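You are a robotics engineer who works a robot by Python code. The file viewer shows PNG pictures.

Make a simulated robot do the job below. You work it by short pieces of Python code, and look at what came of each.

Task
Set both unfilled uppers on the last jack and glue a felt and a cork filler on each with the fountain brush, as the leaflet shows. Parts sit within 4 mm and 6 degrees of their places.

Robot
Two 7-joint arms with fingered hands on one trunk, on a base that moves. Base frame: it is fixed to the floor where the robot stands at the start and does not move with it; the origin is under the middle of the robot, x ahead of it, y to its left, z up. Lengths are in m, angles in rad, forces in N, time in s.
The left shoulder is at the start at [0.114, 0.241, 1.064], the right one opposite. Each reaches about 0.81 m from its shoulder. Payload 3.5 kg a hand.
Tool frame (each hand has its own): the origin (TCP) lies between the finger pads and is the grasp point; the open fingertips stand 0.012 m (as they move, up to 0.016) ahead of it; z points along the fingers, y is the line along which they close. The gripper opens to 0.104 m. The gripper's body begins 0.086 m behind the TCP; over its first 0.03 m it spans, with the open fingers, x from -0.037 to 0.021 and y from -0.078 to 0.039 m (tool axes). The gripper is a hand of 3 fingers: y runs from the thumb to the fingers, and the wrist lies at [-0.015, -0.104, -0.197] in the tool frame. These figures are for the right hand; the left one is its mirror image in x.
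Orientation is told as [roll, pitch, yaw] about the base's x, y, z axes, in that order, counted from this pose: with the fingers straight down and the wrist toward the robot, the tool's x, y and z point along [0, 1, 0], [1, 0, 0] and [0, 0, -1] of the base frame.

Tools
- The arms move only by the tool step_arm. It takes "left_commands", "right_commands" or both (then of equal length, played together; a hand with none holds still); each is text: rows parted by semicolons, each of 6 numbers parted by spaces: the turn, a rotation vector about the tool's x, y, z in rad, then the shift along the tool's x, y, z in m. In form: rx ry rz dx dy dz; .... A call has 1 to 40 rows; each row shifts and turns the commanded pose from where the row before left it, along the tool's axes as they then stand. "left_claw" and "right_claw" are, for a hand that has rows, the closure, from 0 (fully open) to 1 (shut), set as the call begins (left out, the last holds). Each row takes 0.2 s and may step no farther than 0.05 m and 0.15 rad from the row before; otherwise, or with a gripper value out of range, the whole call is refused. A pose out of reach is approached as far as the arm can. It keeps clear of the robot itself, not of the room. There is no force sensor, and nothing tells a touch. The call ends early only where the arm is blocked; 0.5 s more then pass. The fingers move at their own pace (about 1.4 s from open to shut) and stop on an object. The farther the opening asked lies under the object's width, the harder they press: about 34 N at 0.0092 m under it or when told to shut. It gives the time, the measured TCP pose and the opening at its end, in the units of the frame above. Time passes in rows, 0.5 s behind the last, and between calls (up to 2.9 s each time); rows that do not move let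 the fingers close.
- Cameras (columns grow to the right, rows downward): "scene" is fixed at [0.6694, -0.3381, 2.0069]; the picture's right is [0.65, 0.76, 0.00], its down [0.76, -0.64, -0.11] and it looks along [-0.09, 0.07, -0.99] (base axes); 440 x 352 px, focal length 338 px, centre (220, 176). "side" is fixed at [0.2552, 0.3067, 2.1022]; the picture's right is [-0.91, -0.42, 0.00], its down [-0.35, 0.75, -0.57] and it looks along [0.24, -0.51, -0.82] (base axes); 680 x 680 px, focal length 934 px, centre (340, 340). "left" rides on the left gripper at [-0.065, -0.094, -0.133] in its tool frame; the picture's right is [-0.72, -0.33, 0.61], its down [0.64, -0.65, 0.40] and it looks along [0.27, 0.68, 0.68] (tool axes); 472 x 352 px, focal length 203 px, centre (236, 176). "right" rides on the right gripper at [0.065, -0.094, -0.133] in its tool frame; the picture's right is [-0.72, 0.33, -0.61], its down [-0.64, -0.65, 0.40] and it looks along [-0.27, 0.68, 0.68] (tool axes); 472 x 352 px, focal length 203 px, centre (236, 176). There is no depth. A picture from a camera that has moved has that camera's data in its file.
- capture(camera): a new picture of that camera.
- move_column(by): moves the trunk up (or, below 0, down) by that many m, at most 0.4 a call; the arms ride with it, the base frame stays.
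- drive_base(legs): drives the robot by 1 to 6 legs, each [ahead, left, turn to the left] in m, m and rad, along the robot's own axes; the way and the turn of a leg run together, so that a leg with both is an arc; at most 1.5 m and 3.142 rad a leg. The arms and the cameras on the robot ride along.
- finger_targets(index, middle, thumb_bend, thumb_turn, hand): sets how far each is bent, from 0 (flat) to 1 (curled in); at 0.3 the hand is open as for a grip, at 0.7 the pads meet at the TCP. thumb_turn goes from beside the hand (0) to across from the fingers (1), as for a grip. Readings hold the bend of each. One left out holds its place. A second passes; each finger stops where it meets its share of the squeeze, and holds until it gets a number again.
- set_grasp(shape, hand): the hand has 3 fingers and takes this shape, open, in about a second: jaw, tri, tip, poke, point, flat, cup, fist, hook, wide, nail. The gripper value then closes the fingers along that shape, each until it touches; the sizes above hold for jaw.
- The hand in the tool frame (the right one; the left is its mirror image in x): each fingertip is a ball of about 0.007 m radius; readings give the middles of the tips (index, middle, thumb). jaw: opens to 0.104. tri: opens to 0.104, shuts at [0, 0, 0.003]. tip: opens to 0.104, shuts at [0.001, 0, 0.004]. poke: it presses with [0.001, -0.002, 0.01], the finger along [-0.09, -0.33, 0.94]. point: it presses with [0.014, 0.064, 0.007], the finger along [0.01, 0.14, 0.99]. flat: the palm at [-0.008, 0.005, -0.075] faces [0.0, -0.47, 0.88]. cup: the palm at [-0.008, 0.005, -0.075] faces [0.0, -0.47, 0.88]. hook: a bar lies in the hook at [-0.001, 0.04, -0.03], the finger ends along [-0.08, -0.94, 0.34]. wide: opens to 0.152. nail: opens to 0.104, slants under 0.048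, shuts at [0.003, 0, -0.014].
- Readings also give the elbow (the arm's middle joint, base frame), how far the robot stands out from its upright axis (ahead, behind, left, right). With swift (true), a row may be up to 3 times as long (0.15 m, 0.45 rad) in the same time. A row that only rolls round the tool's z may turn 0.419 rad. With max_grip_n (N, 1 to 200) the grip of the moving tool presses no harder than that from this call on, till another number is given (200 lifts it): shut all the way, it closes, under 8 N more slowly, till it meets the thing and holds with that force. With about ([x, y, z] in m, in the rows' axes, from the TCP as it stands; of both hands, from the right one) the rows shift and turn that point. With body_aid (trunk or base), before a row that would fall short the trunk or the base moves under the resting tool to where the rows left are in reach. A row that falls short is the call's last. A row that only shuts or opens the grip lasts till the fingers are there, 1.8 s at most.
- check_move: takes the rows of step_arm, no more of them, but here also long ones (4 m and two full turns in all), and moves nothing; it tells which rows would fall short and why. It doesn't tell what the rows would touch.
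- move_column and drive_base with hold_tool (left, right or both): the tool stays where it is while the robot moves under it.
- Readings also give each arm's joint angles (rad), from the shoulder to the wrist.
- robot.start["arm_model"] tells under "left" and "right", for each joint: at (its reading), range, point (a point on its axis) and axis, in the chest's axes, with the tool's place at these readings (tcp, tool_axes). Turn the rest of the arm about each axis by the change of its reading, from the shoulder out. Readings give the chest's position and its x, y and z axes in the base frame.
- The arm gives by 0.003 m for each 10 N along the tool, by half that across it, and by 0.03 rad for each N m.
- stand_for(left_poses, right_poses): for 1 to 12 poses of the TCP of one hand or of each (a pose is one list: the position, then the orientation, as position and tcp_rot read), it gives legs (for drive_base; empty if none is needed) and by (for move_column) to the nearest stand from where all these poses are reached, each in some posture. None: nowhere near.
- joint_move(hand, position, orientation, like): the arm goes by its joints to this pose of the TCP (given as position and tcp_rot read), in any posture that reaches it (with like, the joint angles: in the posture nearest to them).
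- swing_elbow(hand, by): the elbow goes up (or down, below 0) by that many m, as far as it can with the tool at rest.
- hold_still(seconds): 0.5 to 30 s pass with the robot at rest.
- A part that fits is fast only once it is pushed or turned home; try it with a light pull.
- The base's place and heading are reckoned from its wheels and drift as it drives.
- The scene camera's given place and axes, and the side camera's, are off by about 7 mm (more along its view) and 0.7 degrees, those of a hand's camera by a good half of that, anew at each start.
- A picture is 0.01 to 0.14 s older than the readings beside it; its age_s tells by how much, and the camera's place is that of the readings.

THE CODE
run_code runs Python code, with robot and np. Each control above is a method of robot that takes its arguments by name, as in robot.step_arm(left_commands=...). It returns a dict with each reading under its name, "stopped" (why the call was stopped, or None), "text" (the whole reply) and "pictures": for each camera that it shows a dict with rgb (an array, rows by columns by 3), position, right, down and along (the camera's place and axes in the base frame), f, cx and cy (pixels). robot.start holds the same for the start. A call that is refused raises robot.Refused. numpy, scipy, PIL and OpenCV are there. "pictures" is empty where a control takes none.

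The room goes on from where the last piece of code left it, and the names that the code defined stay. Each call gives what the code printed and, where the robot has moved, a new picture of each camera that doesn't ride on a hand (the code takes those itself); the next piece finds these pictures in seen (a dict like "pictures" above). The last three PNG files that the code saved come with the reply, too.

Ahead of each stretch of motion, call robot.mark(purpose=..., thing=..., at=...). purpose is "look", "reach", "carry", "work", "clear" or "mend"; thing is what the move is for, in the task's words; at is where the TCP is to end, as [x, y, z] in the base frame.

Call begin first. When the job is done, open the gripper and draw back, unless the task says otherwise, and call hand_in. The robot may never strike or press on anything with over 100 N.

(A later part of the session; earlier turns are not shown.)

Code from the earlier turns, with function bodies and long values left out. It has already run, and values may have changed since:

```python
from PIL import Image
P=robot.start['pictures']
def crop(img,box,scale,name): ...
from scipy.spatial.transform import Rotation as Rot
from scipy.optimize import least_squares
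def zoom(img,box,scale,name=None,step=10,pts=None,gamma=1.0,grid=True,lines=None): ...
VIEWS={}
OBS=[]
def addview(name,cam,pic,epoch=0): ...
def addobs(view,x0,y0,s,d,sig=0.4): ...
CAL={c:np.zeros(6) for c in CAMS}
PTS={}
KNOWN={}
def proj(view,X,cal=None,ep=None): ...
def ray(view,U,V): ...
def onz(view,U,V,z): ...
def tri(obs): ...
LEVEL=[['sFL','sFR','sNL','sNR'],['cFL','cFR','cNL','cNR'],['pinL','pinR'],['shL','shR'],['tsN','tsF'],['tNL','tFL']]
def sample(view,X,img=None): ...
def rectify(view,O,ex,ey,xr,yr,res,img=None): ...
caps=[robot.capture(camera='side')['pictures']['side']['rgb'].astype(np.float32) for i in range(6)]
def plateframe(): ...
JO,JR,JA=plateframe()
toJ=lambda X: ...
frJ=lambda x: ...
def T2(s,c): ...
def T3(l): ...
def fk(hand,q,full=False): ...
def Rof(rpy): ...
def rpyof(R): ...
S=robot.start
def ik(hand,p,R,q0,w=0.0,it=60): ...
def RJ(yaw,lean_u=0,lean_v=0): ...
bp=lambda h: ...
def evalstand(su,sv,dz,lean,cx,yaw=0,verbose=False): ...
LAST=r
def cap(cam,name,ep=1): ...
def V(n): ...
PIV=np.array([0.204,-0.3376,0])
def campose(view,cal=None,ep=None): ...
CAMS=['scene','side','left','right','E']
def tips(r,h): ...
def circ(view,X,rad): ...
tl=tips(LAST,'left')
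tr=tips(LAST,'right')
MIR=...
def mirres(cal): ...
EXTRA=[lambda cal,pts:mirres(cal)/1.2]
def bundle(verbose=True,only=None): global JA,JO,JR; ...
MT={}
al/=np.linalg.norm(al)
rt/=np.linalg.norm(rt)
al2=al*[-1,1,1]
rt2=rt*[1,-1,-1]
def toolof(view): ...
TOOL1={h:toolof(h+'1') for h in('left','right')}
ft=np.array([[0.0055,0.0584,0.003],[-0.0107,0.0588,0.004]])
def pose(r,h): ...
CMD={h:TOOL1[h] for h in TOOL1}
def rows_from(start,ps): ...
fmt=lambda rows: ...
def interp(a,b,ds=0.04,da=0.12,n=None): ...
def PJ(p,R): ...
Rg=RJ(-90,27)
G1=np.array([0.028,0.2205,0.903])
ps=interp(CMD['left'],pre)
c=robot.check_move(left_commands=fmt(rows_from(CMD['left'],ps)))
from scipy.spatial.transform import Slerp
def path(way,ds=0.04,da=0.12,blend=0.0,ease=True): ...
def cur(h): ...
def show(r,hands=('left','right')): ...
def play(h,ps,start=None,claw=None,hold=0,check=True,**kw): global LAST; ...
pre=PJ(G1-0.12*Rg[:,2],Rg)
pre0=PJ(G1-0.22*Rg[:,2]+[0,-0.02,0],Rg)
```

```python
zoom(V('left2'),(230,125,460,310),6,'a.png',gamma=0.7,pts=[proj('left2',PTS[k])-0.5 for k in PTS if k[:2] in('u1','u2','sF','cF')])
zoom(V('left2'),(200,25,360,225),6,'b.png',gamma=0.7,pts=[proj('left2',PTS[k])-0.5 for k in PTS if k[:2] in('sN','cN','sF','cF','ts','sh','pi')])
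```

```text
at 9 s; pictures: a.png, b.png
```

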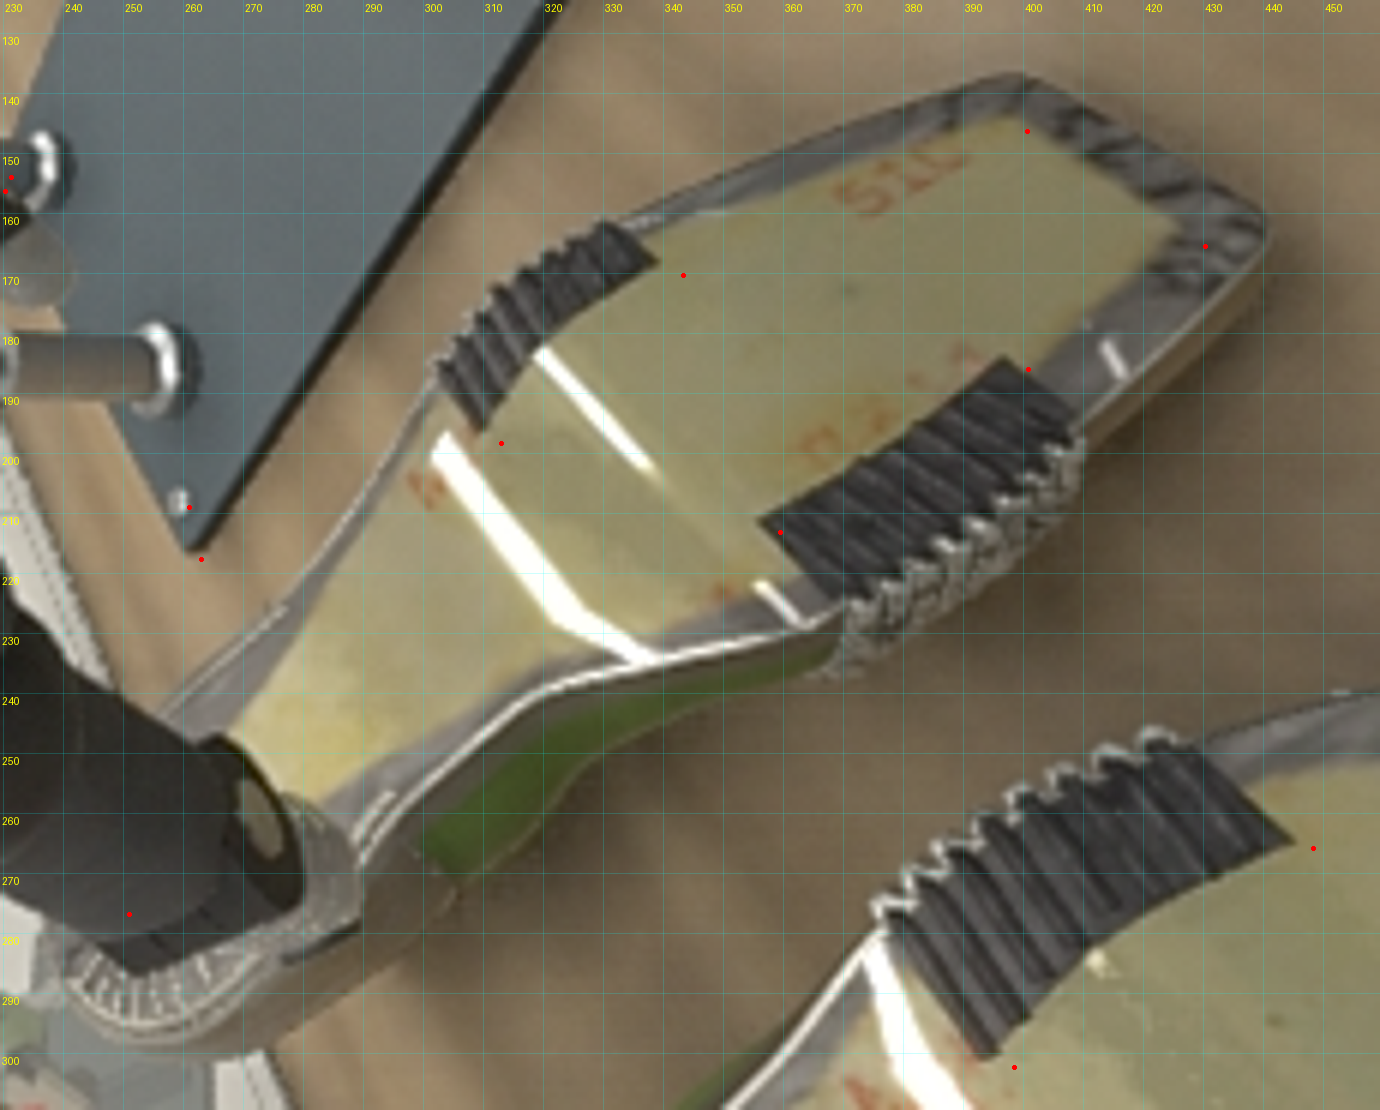

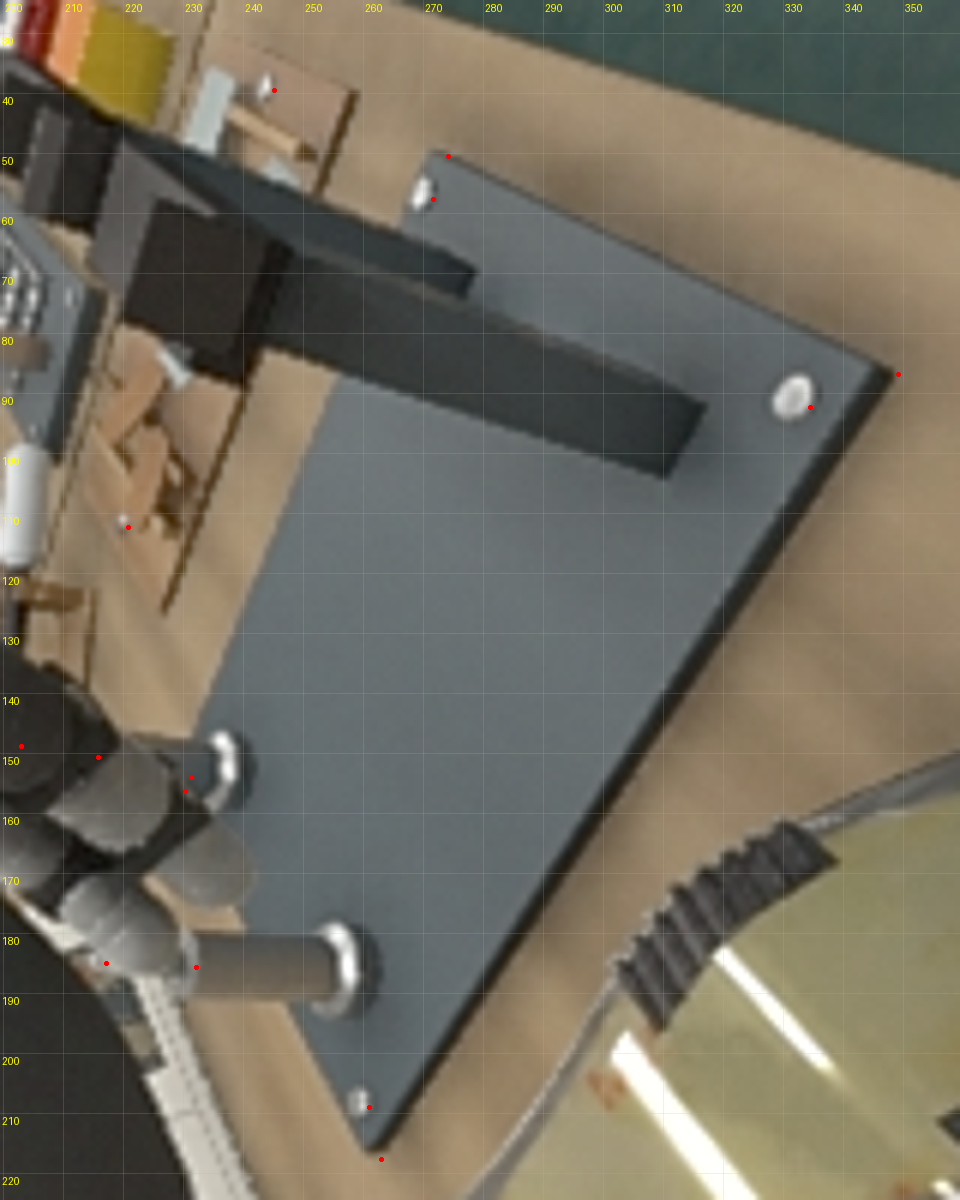

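```python
addobs('left2',230,125,6,dict(u1pRh=(483,433),u1pRt=(660,261),u1pLh=(756,521),u1pLt=(1005,355),u1tR=(1005,115),u1tL=(1180,228),u2pRh=(990,1062),u2pRt=(1297,843)),0.5)
addobs('left2',200,25,6,dict(sNL=(793,397),sNR=(422,192),sFL=(358,1101),cNL=(876,364),cNR=(432,149),cFL=(364,1150),tsN=(265,87),tsF=(123,521)),0.4)
bundle(only=['s','pin','u1','u2','tab','c'])
```

```text
J [ 0.6619 -0.4209  0.    ] -14.73 cost 58.9
scene [-2.4  0.1 17.8  2.2 -9.3 -5.2] sd [4.2 4.  2.5 3.7 3.6 2.6]
side [-0.4 -0.3  5.5 -0.3 -0.3 -1.6] sd [3.5 3.6 2.9 2.5 2.5 2.3]
left [-3.9  5.3  8.5 -1.8 -3.8  8.5] sd [0.6 0.6 1.8 1.8 1.9 2. ]
right [-2.   0.9 -4.7  2.  -2.8  3.4] sd [0.7 0.7 1.9 2.5 2.2 1.9]
E [ 2.  -8.1  0.1  0.1 -0.  -0.4] sd [1.3 1.9 0.5 0.5 0.5 2.2]
{'left0': [0.0, -0.0, 0.0, -0.8, -0.3, -0.2], 'left1': [-0.0, -0.0, -0.1, -0.2, 0.3, 0.3], 'left2': [-0.0, 0.1, 0.3, -0.3, -0.1, 0.0], 'right0': [-0.0, 0.0, -0.2, 0.2, 0.8, 0.5], 'right1': [0.0, -0.1, -0.1, -0.9, -0.0, -0.8]}
cFL [0.1292 0.1043 0.8589] sd [1.1 1.4 1.4] side0:0.4 scene0:0.3 right0:0.8 left0:0.2 left1:0.8 left2:0.7
cFR [ 0.1298 -0.1032  0.8588] sd [1.4 1.5 1.4] scene0:0.2 right0:0.3 left1:0.2 right1:0.8
cNL [-0.1292  0.1038  0.8588] sd [1.  1.5 1.3] right0:0.5 left0:0.2 left1:0.8 side0:0.6 left2:0.4
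cNR [-0.1285 -0.1041  0.8589] sd [1.2 1.5 1.4] side0:0.3 right0:0.6 left1:0.4 left2:0.5
pinL [0.0894 0.0586 0.9563] sd [1.2 1.4 1.5] side0:0.1 scene0:0.4 left0:0.4
pinR [ 0.0898 -0.0574  0.9562] sd [1.2 1.4 1.5] side0:0.2 scene0:0.3 left0:0.5 right1:1.0
sFL [0.1167 0.0934 0.8635] sd [1.1 1.3 1.3] side0:0.0 scene0:0.1 right0:0.3 left0:0.3 left1:0.3 left2:0.1
sFR [ 0.1162 -0.0933  0.8635] sd [1.3 1.4 1.3] scene0:0.3 right0:0.5 left0:0.8 left1:0.2 right1:0.4
sNL [-0.1166  0.0928  0.8635] sd [1.  1.4 1.3] right0:0.6 left0:0.1 left1:0.1 side0:0.2 left2:0.2
sNR [-0.1163 -0.0929  0.8635] sd [1.1 1.5 1.3] side0:0.2 right0:0.5 left1:0.2 left2:0.1
shL [0.0893 0.059  0.9261] sd [1.2 1.4 1.6] side0:0.0 right0:0.4 left0:0.4
shR [ 0.0899 -0.0569  0.9261] sd [1.2 1.4 1.5] side0:0.3 right0:0.4 left0:0.8 right1:0.7
tab [-0.165   0.3786  0.8494] sd [1.4 1.8 2.7] scene0:0.4 right0:0.2 left0:0.6 side0:1.6
u1h [0.1016 0.2195 0.9514] sd [1.5 1.6 2.4] right0:0.3 scene0:0.7 side0:0.1
u1pLh [-0.0484  0.2412  0.9157] sd [1.3 1.7 2.6] left0:0.5 scene0:0.1 side0:0.2 left2:0.2
u1pLt [-0.0818  0.2397  0.8915] sd [1.  1.6 2.1] right0:0.4 left0:0.3 scene0:0.9 side0:0.2 left2:0.1
u1pRh [-0.0239  0.1995  0.92  ] sd [1.1 1.5 1.7] right0:0.1 left0:0.3 scene0:0.4 side0:0.2 left2:0.1
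u1pRt [-0.0619  0.1946  0.9016] sd [1.  1.6 1.8] right0:0.2 left0:0.4 scene0:0.2 side0:0.4 left2:0.3
u1tL [-0.104   0.235   0.8667] sd [1.  1.5 2.1] right0:0.6 left0:0.2 scene0:0.3 side0:0.3 left2:0.2
u1tR [-0.1043  0.2046  0.8654] sd [1.  1.6 1.9] right0:0.5 left0:0.8 scene0:0.6 side0:0.4 left2:0.2
u2h [0.1011 0.3247 0.951 ] sd [1.6 1.6 2.4] side0:0.2 right0:0.4 scene0:0.8
u2pLh [-0.0489  0.3463  0.9148] sd [1.4 1.6 2.2] side0:0.3 right0:0.4 left0:0.7 scene0:0.8
u2pLt [-0.0813  0.3445  0.8913] sd [1.4 1.6 2.3] side0:0.6 right0:0.2 left0:0.5 scene0:0.7
u2pRh [-0.0253  0.3057  0.9217] sd [1.4 1.5 2.1] side0:0.4 right0:0.5 left0:0.4 scene0:0.6 left2:0.5
u2pRt [-0.0619  0.3011  0.9009] sd [1.2 1.5 2.3] side0:0.8 right0:0.5 left0:0.8 scene0:0.1 left2:0.4
u2tL [-0.1038  0.3392  0.8681] sd [1.4 1.6 2.4] side0:0.5 right0:0.7 left0:0.5 scene0:0.4
u2tR [-0.1053  0.3103  0.8661] sd [1.3 1.6 2.3] side0:0.1 right0:0.4 left0:0.2 scene0:0.1
at 9 s; pictures: none, as the robot has not moved
```

```python
G1=np.array([0.028,0.2197,0.907])
r=play('left',path([cur('left'),PJ(G1,Rg)],0.03,0.1))
cap('left','left3'); zoom(V('left3'),(0,0,472,352),3,'a.png',step=20,gamma=0.7,pts=[proj('left3',PTS[k])-0.5 for k in PTS if k[:2] in('u1','sF','cF','sN')])
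```

```text
stopped None t 10.2
left J [0.0295 0.2222 0.9068] rpyJ [ 27.   -0.2 -90.1] open 0.0845 q [1.161, 1.18, -1.347, 1.85, 1.719, -0.665, -1.295] elbow [-0.278  0.472  1.153]
[0.2041, -0.3379, -0.251] [0.2467, -0.3503, 1.2202]
err J mm [ 1.5  2.5 -0.2] deg [-0.17  0.01 -0.12]
at 10 s; pictures: scene, side, a.png
```

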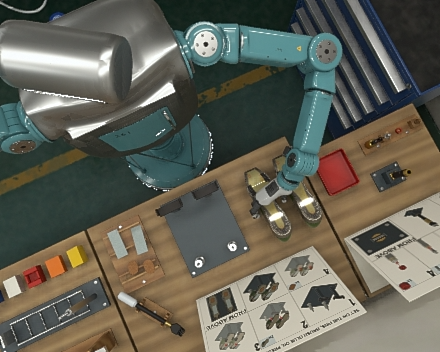

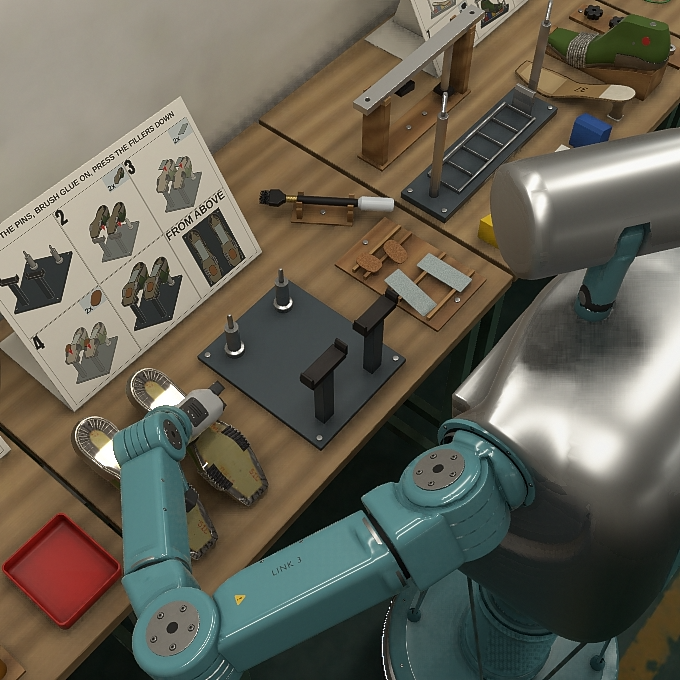

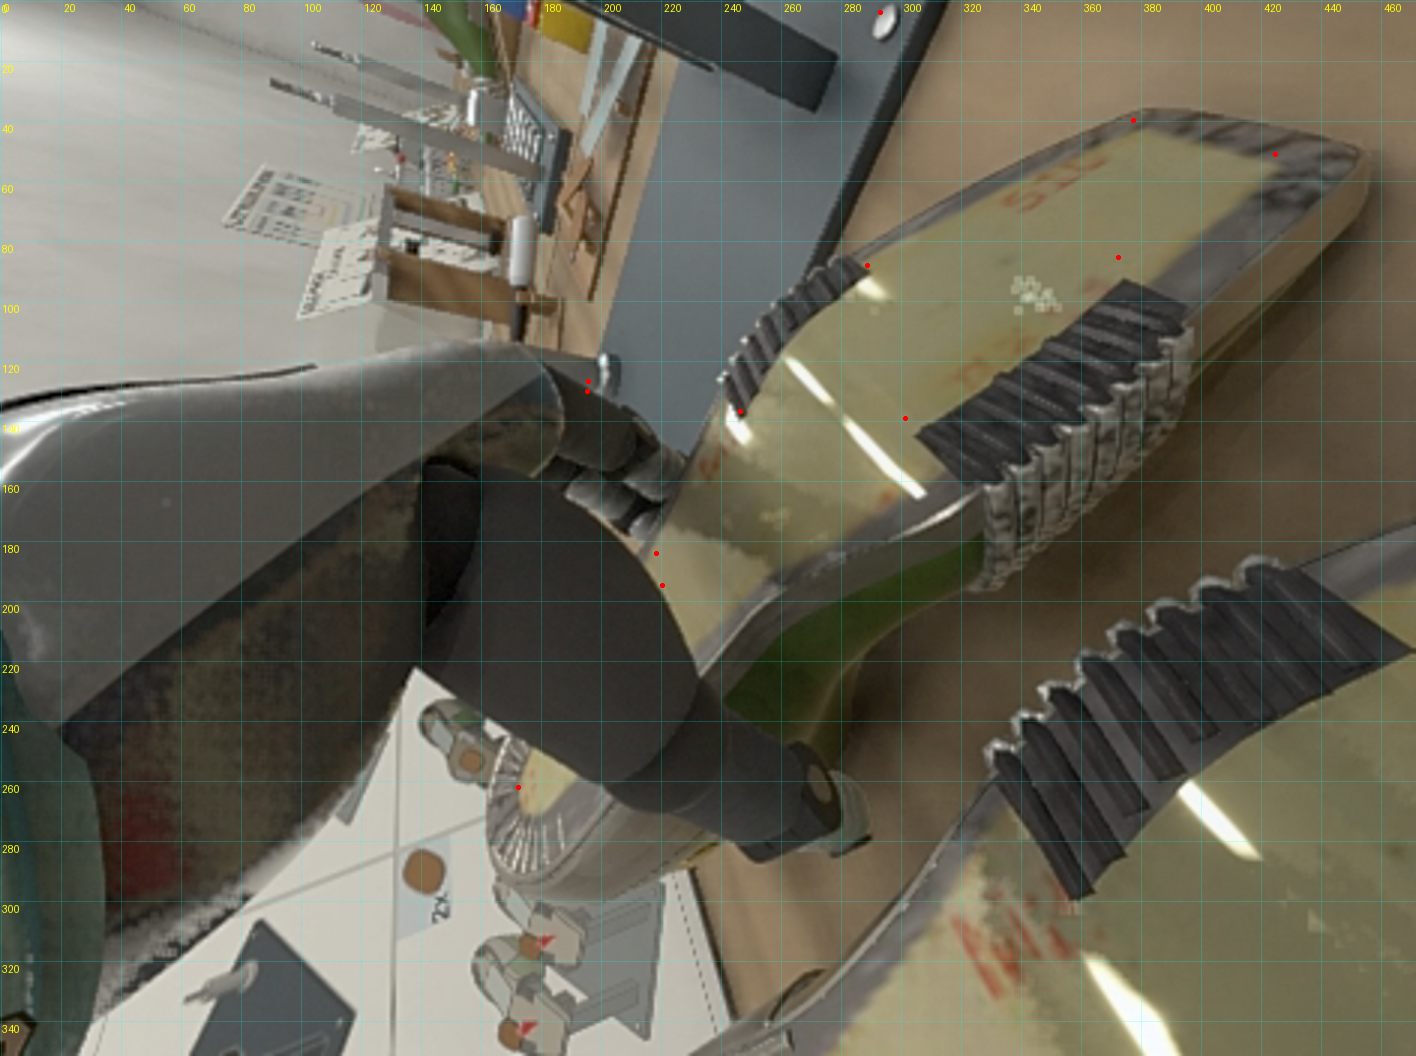

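```python
for v in('left2','left3'):
    p,R=toolof(v); print(v,np.round(toJ(p),4),np.round(np.degrees(rpyof(JR.T@R)),2))
print(np.round(toJ(cur('left')[0]),4), LAST['right_position'], TOOL1['right'][0])
for i in range(3):
    c=robot.capture(camera='left'); print(c['pictures']['left']['position'],c['pictures']['left']['along'])
print(c['text'])
zoom(V('left3'),(230,0,472,210),5.5,'a.png',gamma=0.7)
zoom(V('left3'),(140,170,320,320),7,'b.png',gamma=0.5)
```

```text
left2 [-0.0262  0.2182  1.0107] [ 2.708e+01 -9.000e-02 -9.012e+01]
left3 [0.0288 0.2222 0.9059] [ 27.07  -0.11 -90.13]
[0.0295 0.2222 0.9068] [0.4569, -0.8478, 1.3965] [ 0.45659372 -0.84823936  1.39668141]
[ 0.6561 -0.0915  0.9946] [ 0.3545 -0.8022 -0.4804]
[ 0.6561 -0.0915  0.9946] [ 0.3545 -0.8022 -0.4804]
[ 0.6561 -0.0915  0.9946] [ 0.3545 -0.8022 -0.4804]
taken
at 10 s; pictures: a.png, b.png
```

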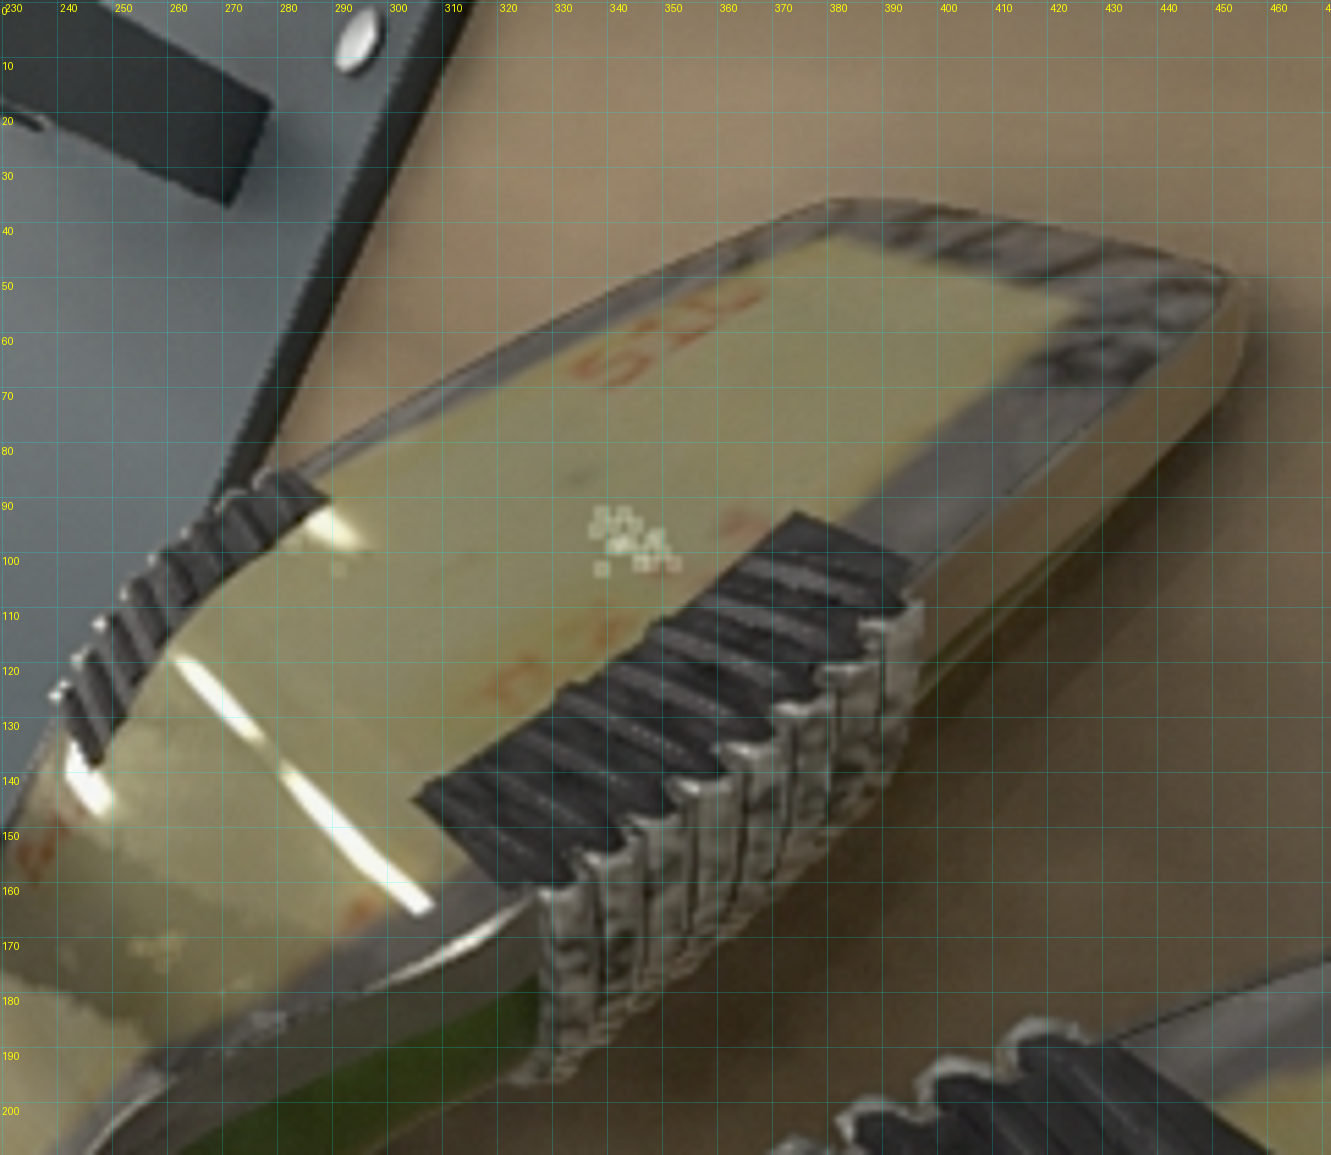

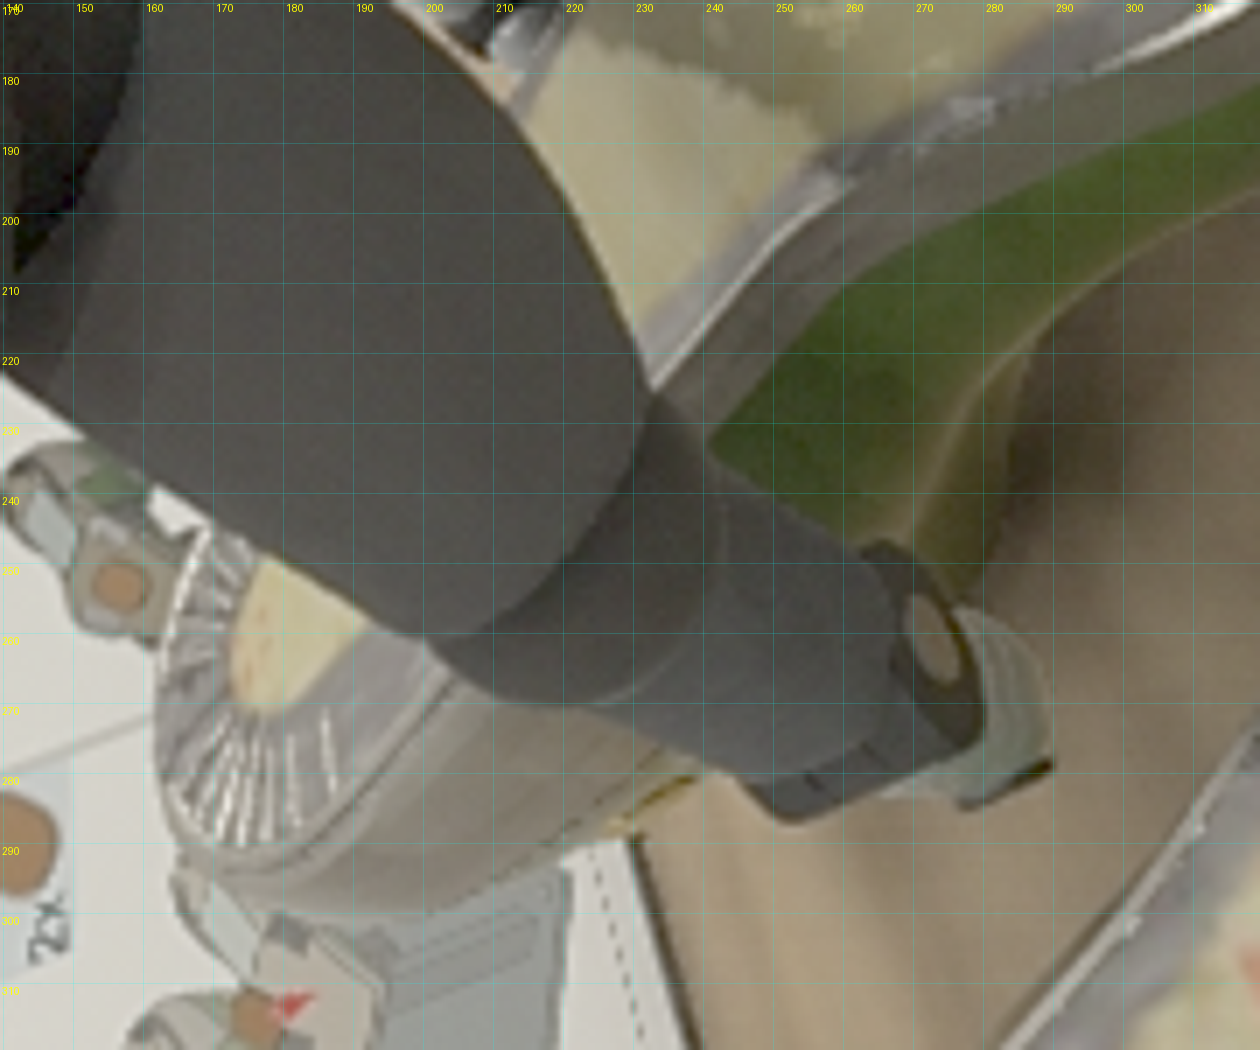

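```python
src_sig=[0.001]*3+[0.0015]*3
def bundle(verbose=True,only=None):
    cnt={}
    for o in OBS: cnt.setdefault(o[1],set()).add('side' if VIEWS[o[0]]['cam']=='side' else 'scene' if VIEWS[o[0]]['cam']=='scene' else o[0])
    names=sorted(n for n in cnt if len(cnt[n])>=2 and n not in KNOWN)
    X0=[PTS[n] if n in PTS else tri([(o[0],o[2],o[3]) for o in OBS if o[1]==n])[0] for n in names]
    ob=[o for o in OBS if o[1] in names or o[1] in KNOWN]; N=6*len(CAMS)
    vs=sorted({o[0] for o in ob})
    hv=[v for v in vs if VIEWS[v]['cam'] in('left','right')]; M=N+3*len(names)
    for v in hv: VIEWS[v].pop('n',None)
    def un(x):
        cal={c:x[6*i:6*i+6] for i,c in enumerate(CAMS)}
        pts={n:x[N+3*i:N+3+3*i] for i,n in enumerate(names)}; pts.update(KNOWN)
        return cal,pts
    byv={v:[o for o in ob if o[0]==v] for v in vs}
    UV={v:np.array([[o[2],o[3]] for o in byv[v]]) for v in vs}; SG={v:np.array([[o[4]] for o in byv[v]]) for v in vs}
    MK={v:np.array([o[1] not in KNOWN for o in byv[v]])[:,None] for v in vs}
    def res(x):
        cal,pts=un(x); r=[]
        for v in vs:
            X=np.array([pts[o[1]] for o in byv[v]])
            if v in hv:
                n=x[M+6*hv.index(v):][:6]; c=VIEWS[v]['pic']['position']
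                X=X-MK[v]*(n[:3]+np.cross(n[3:],X-c))
            r.append(((proj(v,X,cal)-UV[v])/SG[v]).ravel())
        for c in CAMS[:4]:
            k=1 if c in('scene','side') else 0.55
            r.append(cal[c]/(k*np.array([.006,.006,.010,.007,.007,.007])))
        r.append(cal['E']/np.array([.01,.01,.0005,.0005,.0005,.015]))
        r.append((x[M:].reshape(-1,6)/np.array(src_sig)).ravel())
        for g in LEVEL:
            zs=np.array([pts[n][2] for n in g if n in pts])
            if len(zs)>1: r.append((zs-zs.mean())/0.0003)
        for e in EXTRA: r.append(e(cal,pts))
        return np.concatenate(r)
    x0=np.concatenate([CAL[c] for c in CAMS]+X0+[np.zeros(6*len(hv))])
    s=least_squares(res,x0,loss='soft_l1',f_scale=2,x_scale=0.001,max_nfev=15)
    cal,pts=un(s.x); CAL.update(cal); PTS.update(pts)
    for i,v in enumerate(hv): VIEWS[v]['n']=s.x[M+6*i:M+6*i+6]
    cov=np.linalg.pinv(s.jac.T@s.jac); sd=np.sqrt(np.diag(cov))
    global JO,JR,JA
    JO,JR,JA=plateframe(); print('J',np.round(JO,4),round(np.degrees(JA),2),'cost',round(s.cost,1))
    for i,c in enumerate(CAMS): print(c,np.round(CAL[c]*1000,1),'sd',np.round(sd[6*i:6*i+6]*1000,1))
    print({v:np.round(np.r_[VIEWS[v]['n'][:3]@JR,VIEWS[v]['n'][3:]@JR]*1000,1).tolist() for v in hv})
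    if verbose:
        for i,n in enumerate(names):
            if only and not any(n.startswith(k) for k in only): continue
            print(n,np.round(toJ(pts[n]),4),'sd',np.round(sd[N+3*i:N+3+3*i]*1000,1),' '.join('%s:%.1f'%(o[0],np.linalg.norm(proj(o[0],pts[n])-[o[2],o[3]])) for o in ob if o[1]==n))
def campose(view,cal=None,ep=None):
    v=VIEWS[view] if isinstance(view,str) else view
    cal=CAL if cal is None else cal
    p=v['pic']
    if '_R' not in v:
        R=np.array([p['right'],p['down'],p['along']],float).T
        u,_,vt=np.linalg.svd(R); v['_R']=u@vt
    R=v['_R']; c=cal[v['cam']]
    pos=np.array(p['position'])+R@c[:3]; R=R@Rot.from_rotvec(c[3:]).as_matrix()
    if v['epoch']==0:
        e=cal['E']; Rz=Rot.from_rotvec(e[3:]).as_matrix(); pos=PIV+Rz@(pos-PIV)+e[:3]; R=Rz@R
    if 'n' in v:
        pos=pos+v['n'][:3]; R=Rot.from_rotvec(v['n'][3:]).as_matrix()@R
    return pos,R,p['f'],p['cx'],p['cy']
addobs('left3',230,0,5.5,dict(u1pRh=(95,770),u1pRt=(332,497),u1pLh=(412,799),u1pLt=(797,511),u1tR=(835,232),u1tL=(1080,303),sNL=(358,40)),0.6)
addobs('left3',140,170,7,dict(u1h=(243,698)),1.2)
addobs('left3',0,0,3,dict(u2pRh=(1075,900)),1.2)
bundle(only=['s','pin','u1','u2','tab'])
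```

```text
J [ 0.6628 -0.4209  0.    ] -14.75 cost 70.8
scene [-2.5  0.6 16.5  2.  -9.  -5.2] sd [4.2 4.  2.6 3.7 3.6 2.6]
side [-0.6 -0.7  4.1 -0.5 -0.4 -1.5] sd [3.5 3.6 3.1 2.5 2.5 2.3]
left [-3.8  5.3  8.5 -1.5 -4.2  8.6] sd [0.6 0.6 1.9 1.9 2.  2. ]
right [-2.1  0.8 -4.4  1.5 -2.3  3.4] sd [0.7 0.7 2.  2.5 2.2 1.9]
E [ 2.  -7.3  0.1  0.1  0.  -0.5] sd [1.5 2.1 0.5 0.5 0.5 2.2]
{'left0': [0.0, 0.1, -0.2, 0.7, 0.4, 0.3], 'left1': [0.1, 0.1, 0.2, 0.3, -0.3, -0.4], 'left2': [0.6, 0.5, -1.2, 1.0, 0.1, 0.1], 'left3': [-0.7, -0.9, 0.1, -0.6, 0.1, -0.2], 'right0': [0.0, -0.1, 0.7, 0.1, -0.4, -0.5], 'right1': [-0.1, 0.3, 0.4, 0.6, -0.1, 0.7]}
pinL [0.0895 0.0587 0.9553] sd [1.3 1.5 1.6] side0:0.1 scene0:0.4 left0:0.2
pinR [ 0.0898 -0.0574  0.9552] sd [1.3 1.5 1.5] side0:0.2 scene0:0.3 left0:0.1 right1:0.4
sFL [0.1169 0.0936 0.8621] sd [1.2 1.5 1.3] side0:0.1 scene0:0.1 right0:0.3 left0:0.1 left1:0.2 left2:0.2
sFR [ 0.1165 -0.0935  0.8621] sd [1.4 1.5 1.3] scene0:0.3 right0:0.3 left0:0.4 left1:0.3 right1:0.3
sNL [-0.1168  0.093   0.862 ] sd [1.1 1.5 1.3] right0:0.3 left0:0.2 left1:0.1 side0:0.2 left2:0.2 left3:0.4
sNR [-0.1165 -0.0931  0.8621] sd [1.3 1.6 1.3] side0:0.2 right0:0.2 left1:0.4 left2:0.1
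shL [0.0894 0.0592 0.925 ] sd [1.3 1.5 1.6] side0:0.0 right0:0.2 left0:0.1
shR [ 0.09   -0.0569  0.925 ] sd [1.3 1.5 1.6] side0:0.3 right0:0.1 left0:0.6 right1:0.2
tab [-0.1655  0.3793  0.8484] sd [1.6 1.9 2.7] scene0:0.4 right0:0.3 left0:0.4 side0:1.6
u1h [0.1023 0.2205 0.9499] sd [1.5 1.7 1.6] right0:0.3 scene0:0.8 side0:0.5 left3:3.6
u1pLh [-0.0478  0.2411  0.9129] sd [1.2 1.7 1.5] left0:0.7 scene0:0.5 side0:0.2 left2:0.2 left3:0.2
u1pLt [-0.0814  0.2397  0.8888] sd [1.1 1.6 1.5] right0:0.9 left0:0.3 scene0:0.6 side0:0.2 left2:0.5 left3:0.3
u1pRh [-0.0245  0.2002  0.9198] sd [1.2 1.6 1.4] right0:0.4 left0:0.4 scene0:0.4 side0:0.3 left2:0.3 left3:0.2
u1pRt [-0.0628  0.1954  0.9017] sd [1.1 1.6 1.4] right0:0.6 left0:0.2 scene0:0.4 side0:0.4 left2:0.2 left3:0.3
u1tL [-0.1045  0.2354  0.8666] sd [1.2 1.6 1.5] right0:0.6 left0:0.2 scene0:0.2 side0:0.5 left2:0.2 left3:0.4
u1tR [-0.1054  0.2056  0.8649] sd [1.1 1.6 1.5] right0:1.0 left0:0.8 scene0:0.3 side0:0.7 left2:1.0 left3:1.1
u2h [0.1011 0.3254 0.9501] sd [1.7 1.8 2.4] side0:0.2 right0:0.4 scene0:0.8
u2pLh [-0.0492  0.347   0.9139] sd [1.5 1.7 2.2] side0:0.3 right0:0.1 left0:0.8 scene0:0.8
u2pLt [-0.0817  0.3453  0.8903] sd [1.6 1.8 2.3] side0:0.6 right0:0.2 left0:0.5 scene0:0.7
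u2pRh [-0.0258  0.3061  0.9214] sd [1.5 1.6 1.9] side0:0.1 right0:0.6 left0:0.1 scene0:0.4 left2:0.4 left3:0.8
u2pRt [-0.0623  0.3016  0.9   ] sd [1.4 1.6 2.3] side0:0.6 right0:0.8 left0:0.6 scene0:0.0 left2:0.3
u2tL [-0.1042  0.3399  0.867 ] sd [1.5 1.8 2.3] side0:0.5 right0:0.4 left0:0.4 scene0:0.4
u2tR [-0.1057  0.311   0.865 ] sd [1.5 1.8 2.3] side0:0.1 right0:0.0 left0:0.2 scene0:0.2
at 10 s; pictures: none, as the robot has not moved
```

```python
from scipy.ndimage import gaussian_filter, gaussian_filter1d
def yellow(img):
    a=img.astype(np.float32); return ((a[...,0]+a[...,1])/2-a[...,2])/(a.sum(-1)/3+20)
def green_r(img):
    a=img.astype(np.float32); return np.clip((a[...,1]-a[...,2]-0.6*(a[...,0]-a[...,1]))/(a.sum(-1)/3+20),0,0.3)
us=np.arange(-0.115,0.125,0.001); vs_=np.arange(-0.045,0.045,0.0005)
def prof0(u): return np.interp(u,[-0.115,-0.105,-0.0815,-0.0626,-0.0485,-0.025,0.1017,0.125],[0.857,0.866,0.8885,0.901,0.9115,0.920,0.950,0.957])
def slab(view,vc,dz,img,prof=prof0):
    X=np.stack(np.broadcast_arrays(us[:,None],vc+vs_[None,:],(prof(us)+dz)[:,None]),-1)
    return sample(view,frJ(X),img)
views=[('side1',0.2203),('left2',0.2203),('left3',0.2203),('scene0',0.2203),('right0',0.2203),('left0',0.2203),('side1',0.3257)]
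im=np.hstack([slab(v,c,0,V(v))[::-1,::-1] for v,c in views])
Image.fromarray(im).resize((im.shape[1],im.shape[0]*2*2),Image.BICUBIC).save('a.png')
dzs=np.arange(-0.012,0.0121,0.0005)
Y={v:green_r(V(v)) for v,c in views}
vol={i:np.array([slab(v,c,d,Y[v]) for d in dzs]) for i,(v,c) in enumerate(views)}
m=np.abs(vs_)<0.03
out=[]
for a,b in((0,1),(0,2),(0,3),(0,4),(1,4),(1,3)):
    A=gaussian_filter(vol[a],(0,0,2))[:,:,m];B=gaussian_filter(vol[b],(0,0,2))[:,:,m]
    A=A-A.mean(-1,keepdims=True);B=B-B.mean(-1,keepdims=True)
    n=gaussian_filter1d((A*B).sum(-1),3,axis=1)/np.sqrt(gaussian_filter1d((A*A).sum(-1),3,axis=1)*gaussian_filter1d((B*B).sum(-1),3,axis=1)+1e-9)
    out.append((dzs[n.argmax(0)]*1000,n.max(0)))
for i in range(5,len(us),8): print('%.3f %.4f'%(us[i],prof0(us[i])),' '.join('%5.1f(%.2f)'%(o[0][i],o[1][i]) for o in out))
```

```text
-0.110 0.8615  -2.0(0.87)  -2.0(0.62)  11.0(0.64)   0.5(0.73)  -3.0(0.68)  12.0(0.37)
-0.102 0.8689   0.0(0.97)  -0.5(0.96)   6.5(0.87)   0.5(0.95)   0.5(0.92)   6.5(0.80)
-0.094 0.8765   0.0(0.99)  -0.5(0.98)   1.5(0.93)   1.0(0.97)   1.0(0.95)   1.5(0.90)
-0.086 0.8842   0.0(0.99)  -1.0(0.97)  -1.0(0.93)   0.0(0.96)   0.0(0.94)   0.0(0.91)
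-0.078 0.8908  -0.5(0.99)  -1.0(0.98)   5.5(0.95)   1.5(0.98)   1.0(0.96)   4.0(0.91)
-0.070 0.8961   0.0(0.98)   0.5(0.97)   3.0(0.94)   2.0(0.97)   2.0(0.96)   3.5(0.92)
-0.062 0.9014   3.0(0.98)   1.0(0.94)   0.5(0.90)   1.5(0.95)   2.0(0.92)   1.0(0.86)
-0.054 0.9074   2.5(0.98)   1.0(0.97)   3.0(0.80)   1.5(0.88)   2.5(0.82)   5.0(0.74)
-0.046 0.9124 -12.0(0.91)   1.0(0.88)   0.0(0.86)  -2.0(0.68)  -1.0(0.55)  -1.0(0.73)
-0.038 0.9153   9.5(0.96)   3.0(0.89)  -0.5(0.93)   0.5(0.92)   2.0(0.80)   4.5(0.82)
-0.030 0.9182   3.0(0.99)   0.5(0.97)  -4.5(0.92)  -1.5(0.94)  -0.5(0.93)  -2.5(0.91)
-0.022 0.9207  -6.5(0.89)  -0.5(0.89)  -4.5(0.86)   2.0(0.83)  -4.0(0.63)  -6.0(0.81)
-0.014 0.9226   9.0(0.86)  -0.5(0.76)   4.5(0.80)   2.5(0.73)   5.0(0.47)   7.5(0.66)
-0.006 0.9245   8.5(0.90)  -5.5(0.68)   1.0(0.58)   1.5(0.48)   1.5(0.62)   0.5(0.70)
0.002 0.9264   4.5(0.96)   1.5(0.64)   1.5(0.52)   1.0(0.48)   1.5(0.56)   1.5(0.57)
0.010 0.9283   2.0(0.96)  -0.5(0.75)   5.0(0.63)   2.5(0.63)   2.5(0.71)   4.5(0.69)
0.018 0.9302   1.0(0.97)  -2.0(0.68)   3.0(0.71)   1.5(0.77)   1.0(0.81)   2.5(0.77)
0.026 0.9321  -1.0(0.96) -12.0(0.23)   2.0(0.74)   1.0(0.78)   1.0(0.87)   2.0(0.82)
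0.034 0.9340   3.0(0.96)  -3.0(0.16)   1.0(0.86)   0.5(0.88)   0.5(0.94)   1.0(0.90)
0.042 0.9359 -11.5(0.85)  -8.0(0.25)  -8.0(0.73)  -5.0(0.64)  -0.5(0.94)  -0.5(0.94)
0.050 0.9378  12.0(0.33)  -7.5(0.27) -12.0(0.07) -12.0(-0.08)  -1.5(0.91)  -3.5(0.87)
0.058 0.9397  12.0(0.86) -12.0(0.26)  -4.0(0.76)  12.0(-0.54)  -3.0(0.80)   8.5(0.25)
0.066 0.9415   5.0(0.75) -12.0(0.43)  -7.5(0.68)  12.0(-0.27)  -7.0(0.63)   6.0(0.29)
0.074 0.9434  -4.0(0.23)   6.5(0.55)   5.0(0.82)   4.0(0.67) -12.0(0.11) -12.0(0.13)
0.082 0.9453 -12.0(-0.20)   3.5(0.80)  -2.0(0.94)   0.0(0.95)  11.0(-0.26)  11.0(-0.38)
0.090 0.9472   7.0(-0.30)   0.5(0.94)  -2.5(0.95)   0.0(0.94)  12.0(-0.18)   6.0(-0.33)
0.098 0.9491   9.5(-0.10)   0.5(0.88)  -3.0(0.91)   0.0(0.86)  12.0(0.54)  12.0(-0.27)
0.106 0.9513  -4.5(0.17)  10.0(0.47)  -5.0(0.72)   2.0(0.47)  12.0(0.54)  10.0(0.14)
0.114 0.9537  -8.5(0.25)   1.0(0.61)  -4.5(0.63)  -2.5(0.50)   3.0(0.42)  -8.5(0.21)
0.122 0.9561 -12.0(0.16)   0.5(0.43)  -7.5(0.54)  -9.0(0.33)  -3.5(0.33)  12.0(-0.05)
at 10 s; pictures: a.png
```

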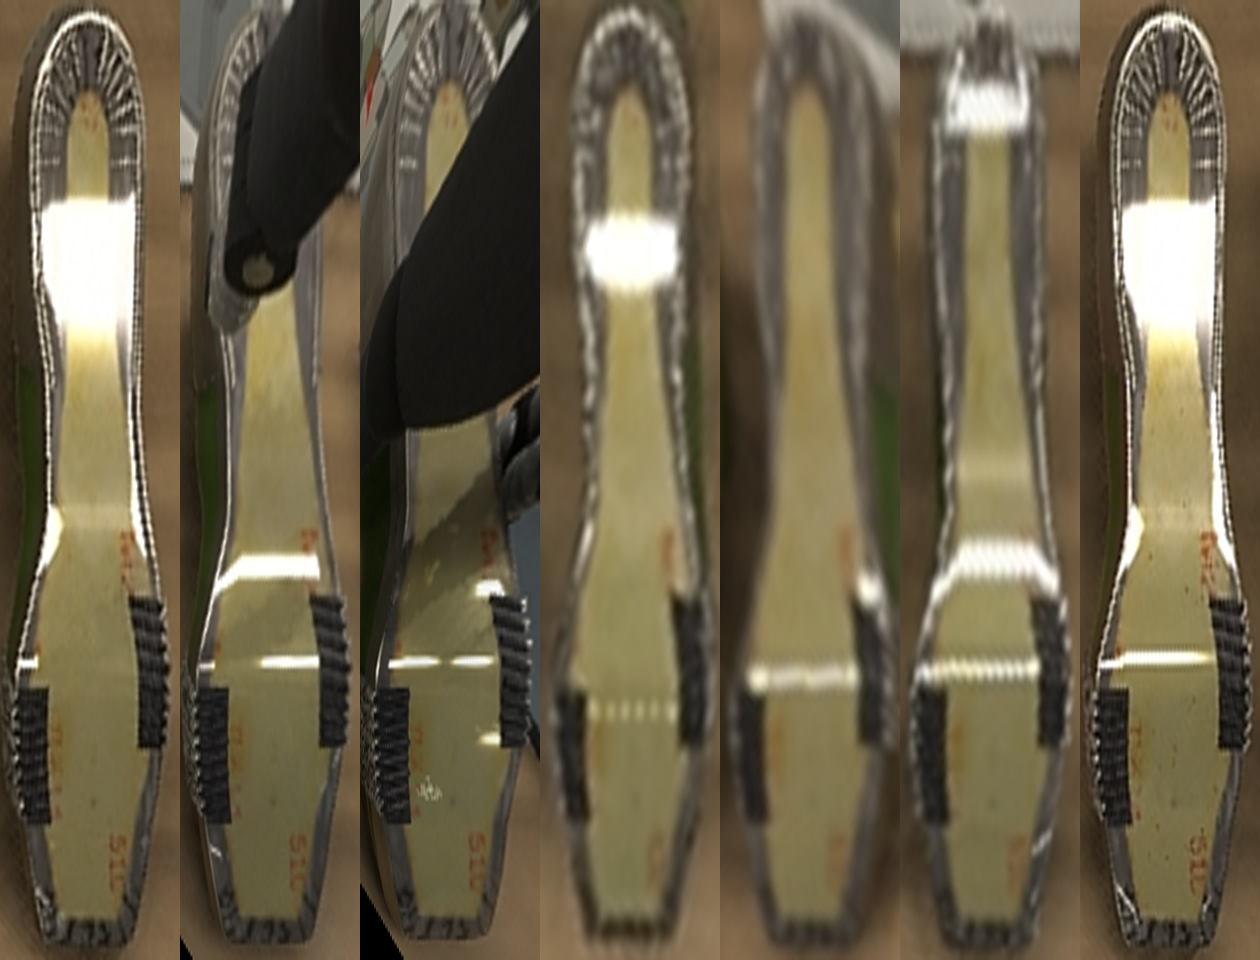

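```python
LO=PTS['LBL']; lx=PTS['LBR']-LO; Lw=np.linalg.norm(lx); lx/=Lw
ly=(PTS['LTL']-LO+PTS['LTR']-PTS['LBR'])/2; ly-=lx*(ly@lx); Lh=np.linalg.norm(ly); ly/=Lh
sideavg=np.mean(caps,0).astype(np.float32)
TOP=rectify('side0',LO,lx,ly,(0.295,0.395),(0.005,0.125),0.0001,sideavg)
ISO=rectify('side0',LO,lx,ly,(0.145,0.275),(0.005,0.135),0.0001,sideavg)
def cen(img,box,f):
    x0,y0,x1,y1=box; w=f(img[y0:y1,x0:x1]); yy,xx=np.mgrid[y0:y1,x0:x1]+0.5
    c=np.array([(w*xx).sum(),(w*yy).sum()])/w.sum(); d=np.stack([xx-c[0],yy-c[1]],-1).reshape(-1,2)
    cov=(d*w.reshape(-1,1)).T@d/w.sum(); return c,cov
Image.fromarray(np.clip(TOP,0,255).astype(np.uint8)).save('a.png'); Image.fromarray(np.clip(ISO,0,255).astype(np.uint8)).save('b.png')
L2=rectify('left2',LO,lx,ly,(0,0.28),(0,0.28),0.00022); L3=rectify('left3',LO,lx,ly,(0,0.28),(0,0.28),0.00022)
Image.fromarray(np.where((np.arange(L2.shape[0])[:,None,None]>620),L3,L2)).save('c.png')
```

```text
at 10 s; pictures: a.png, b.png, c.png
```

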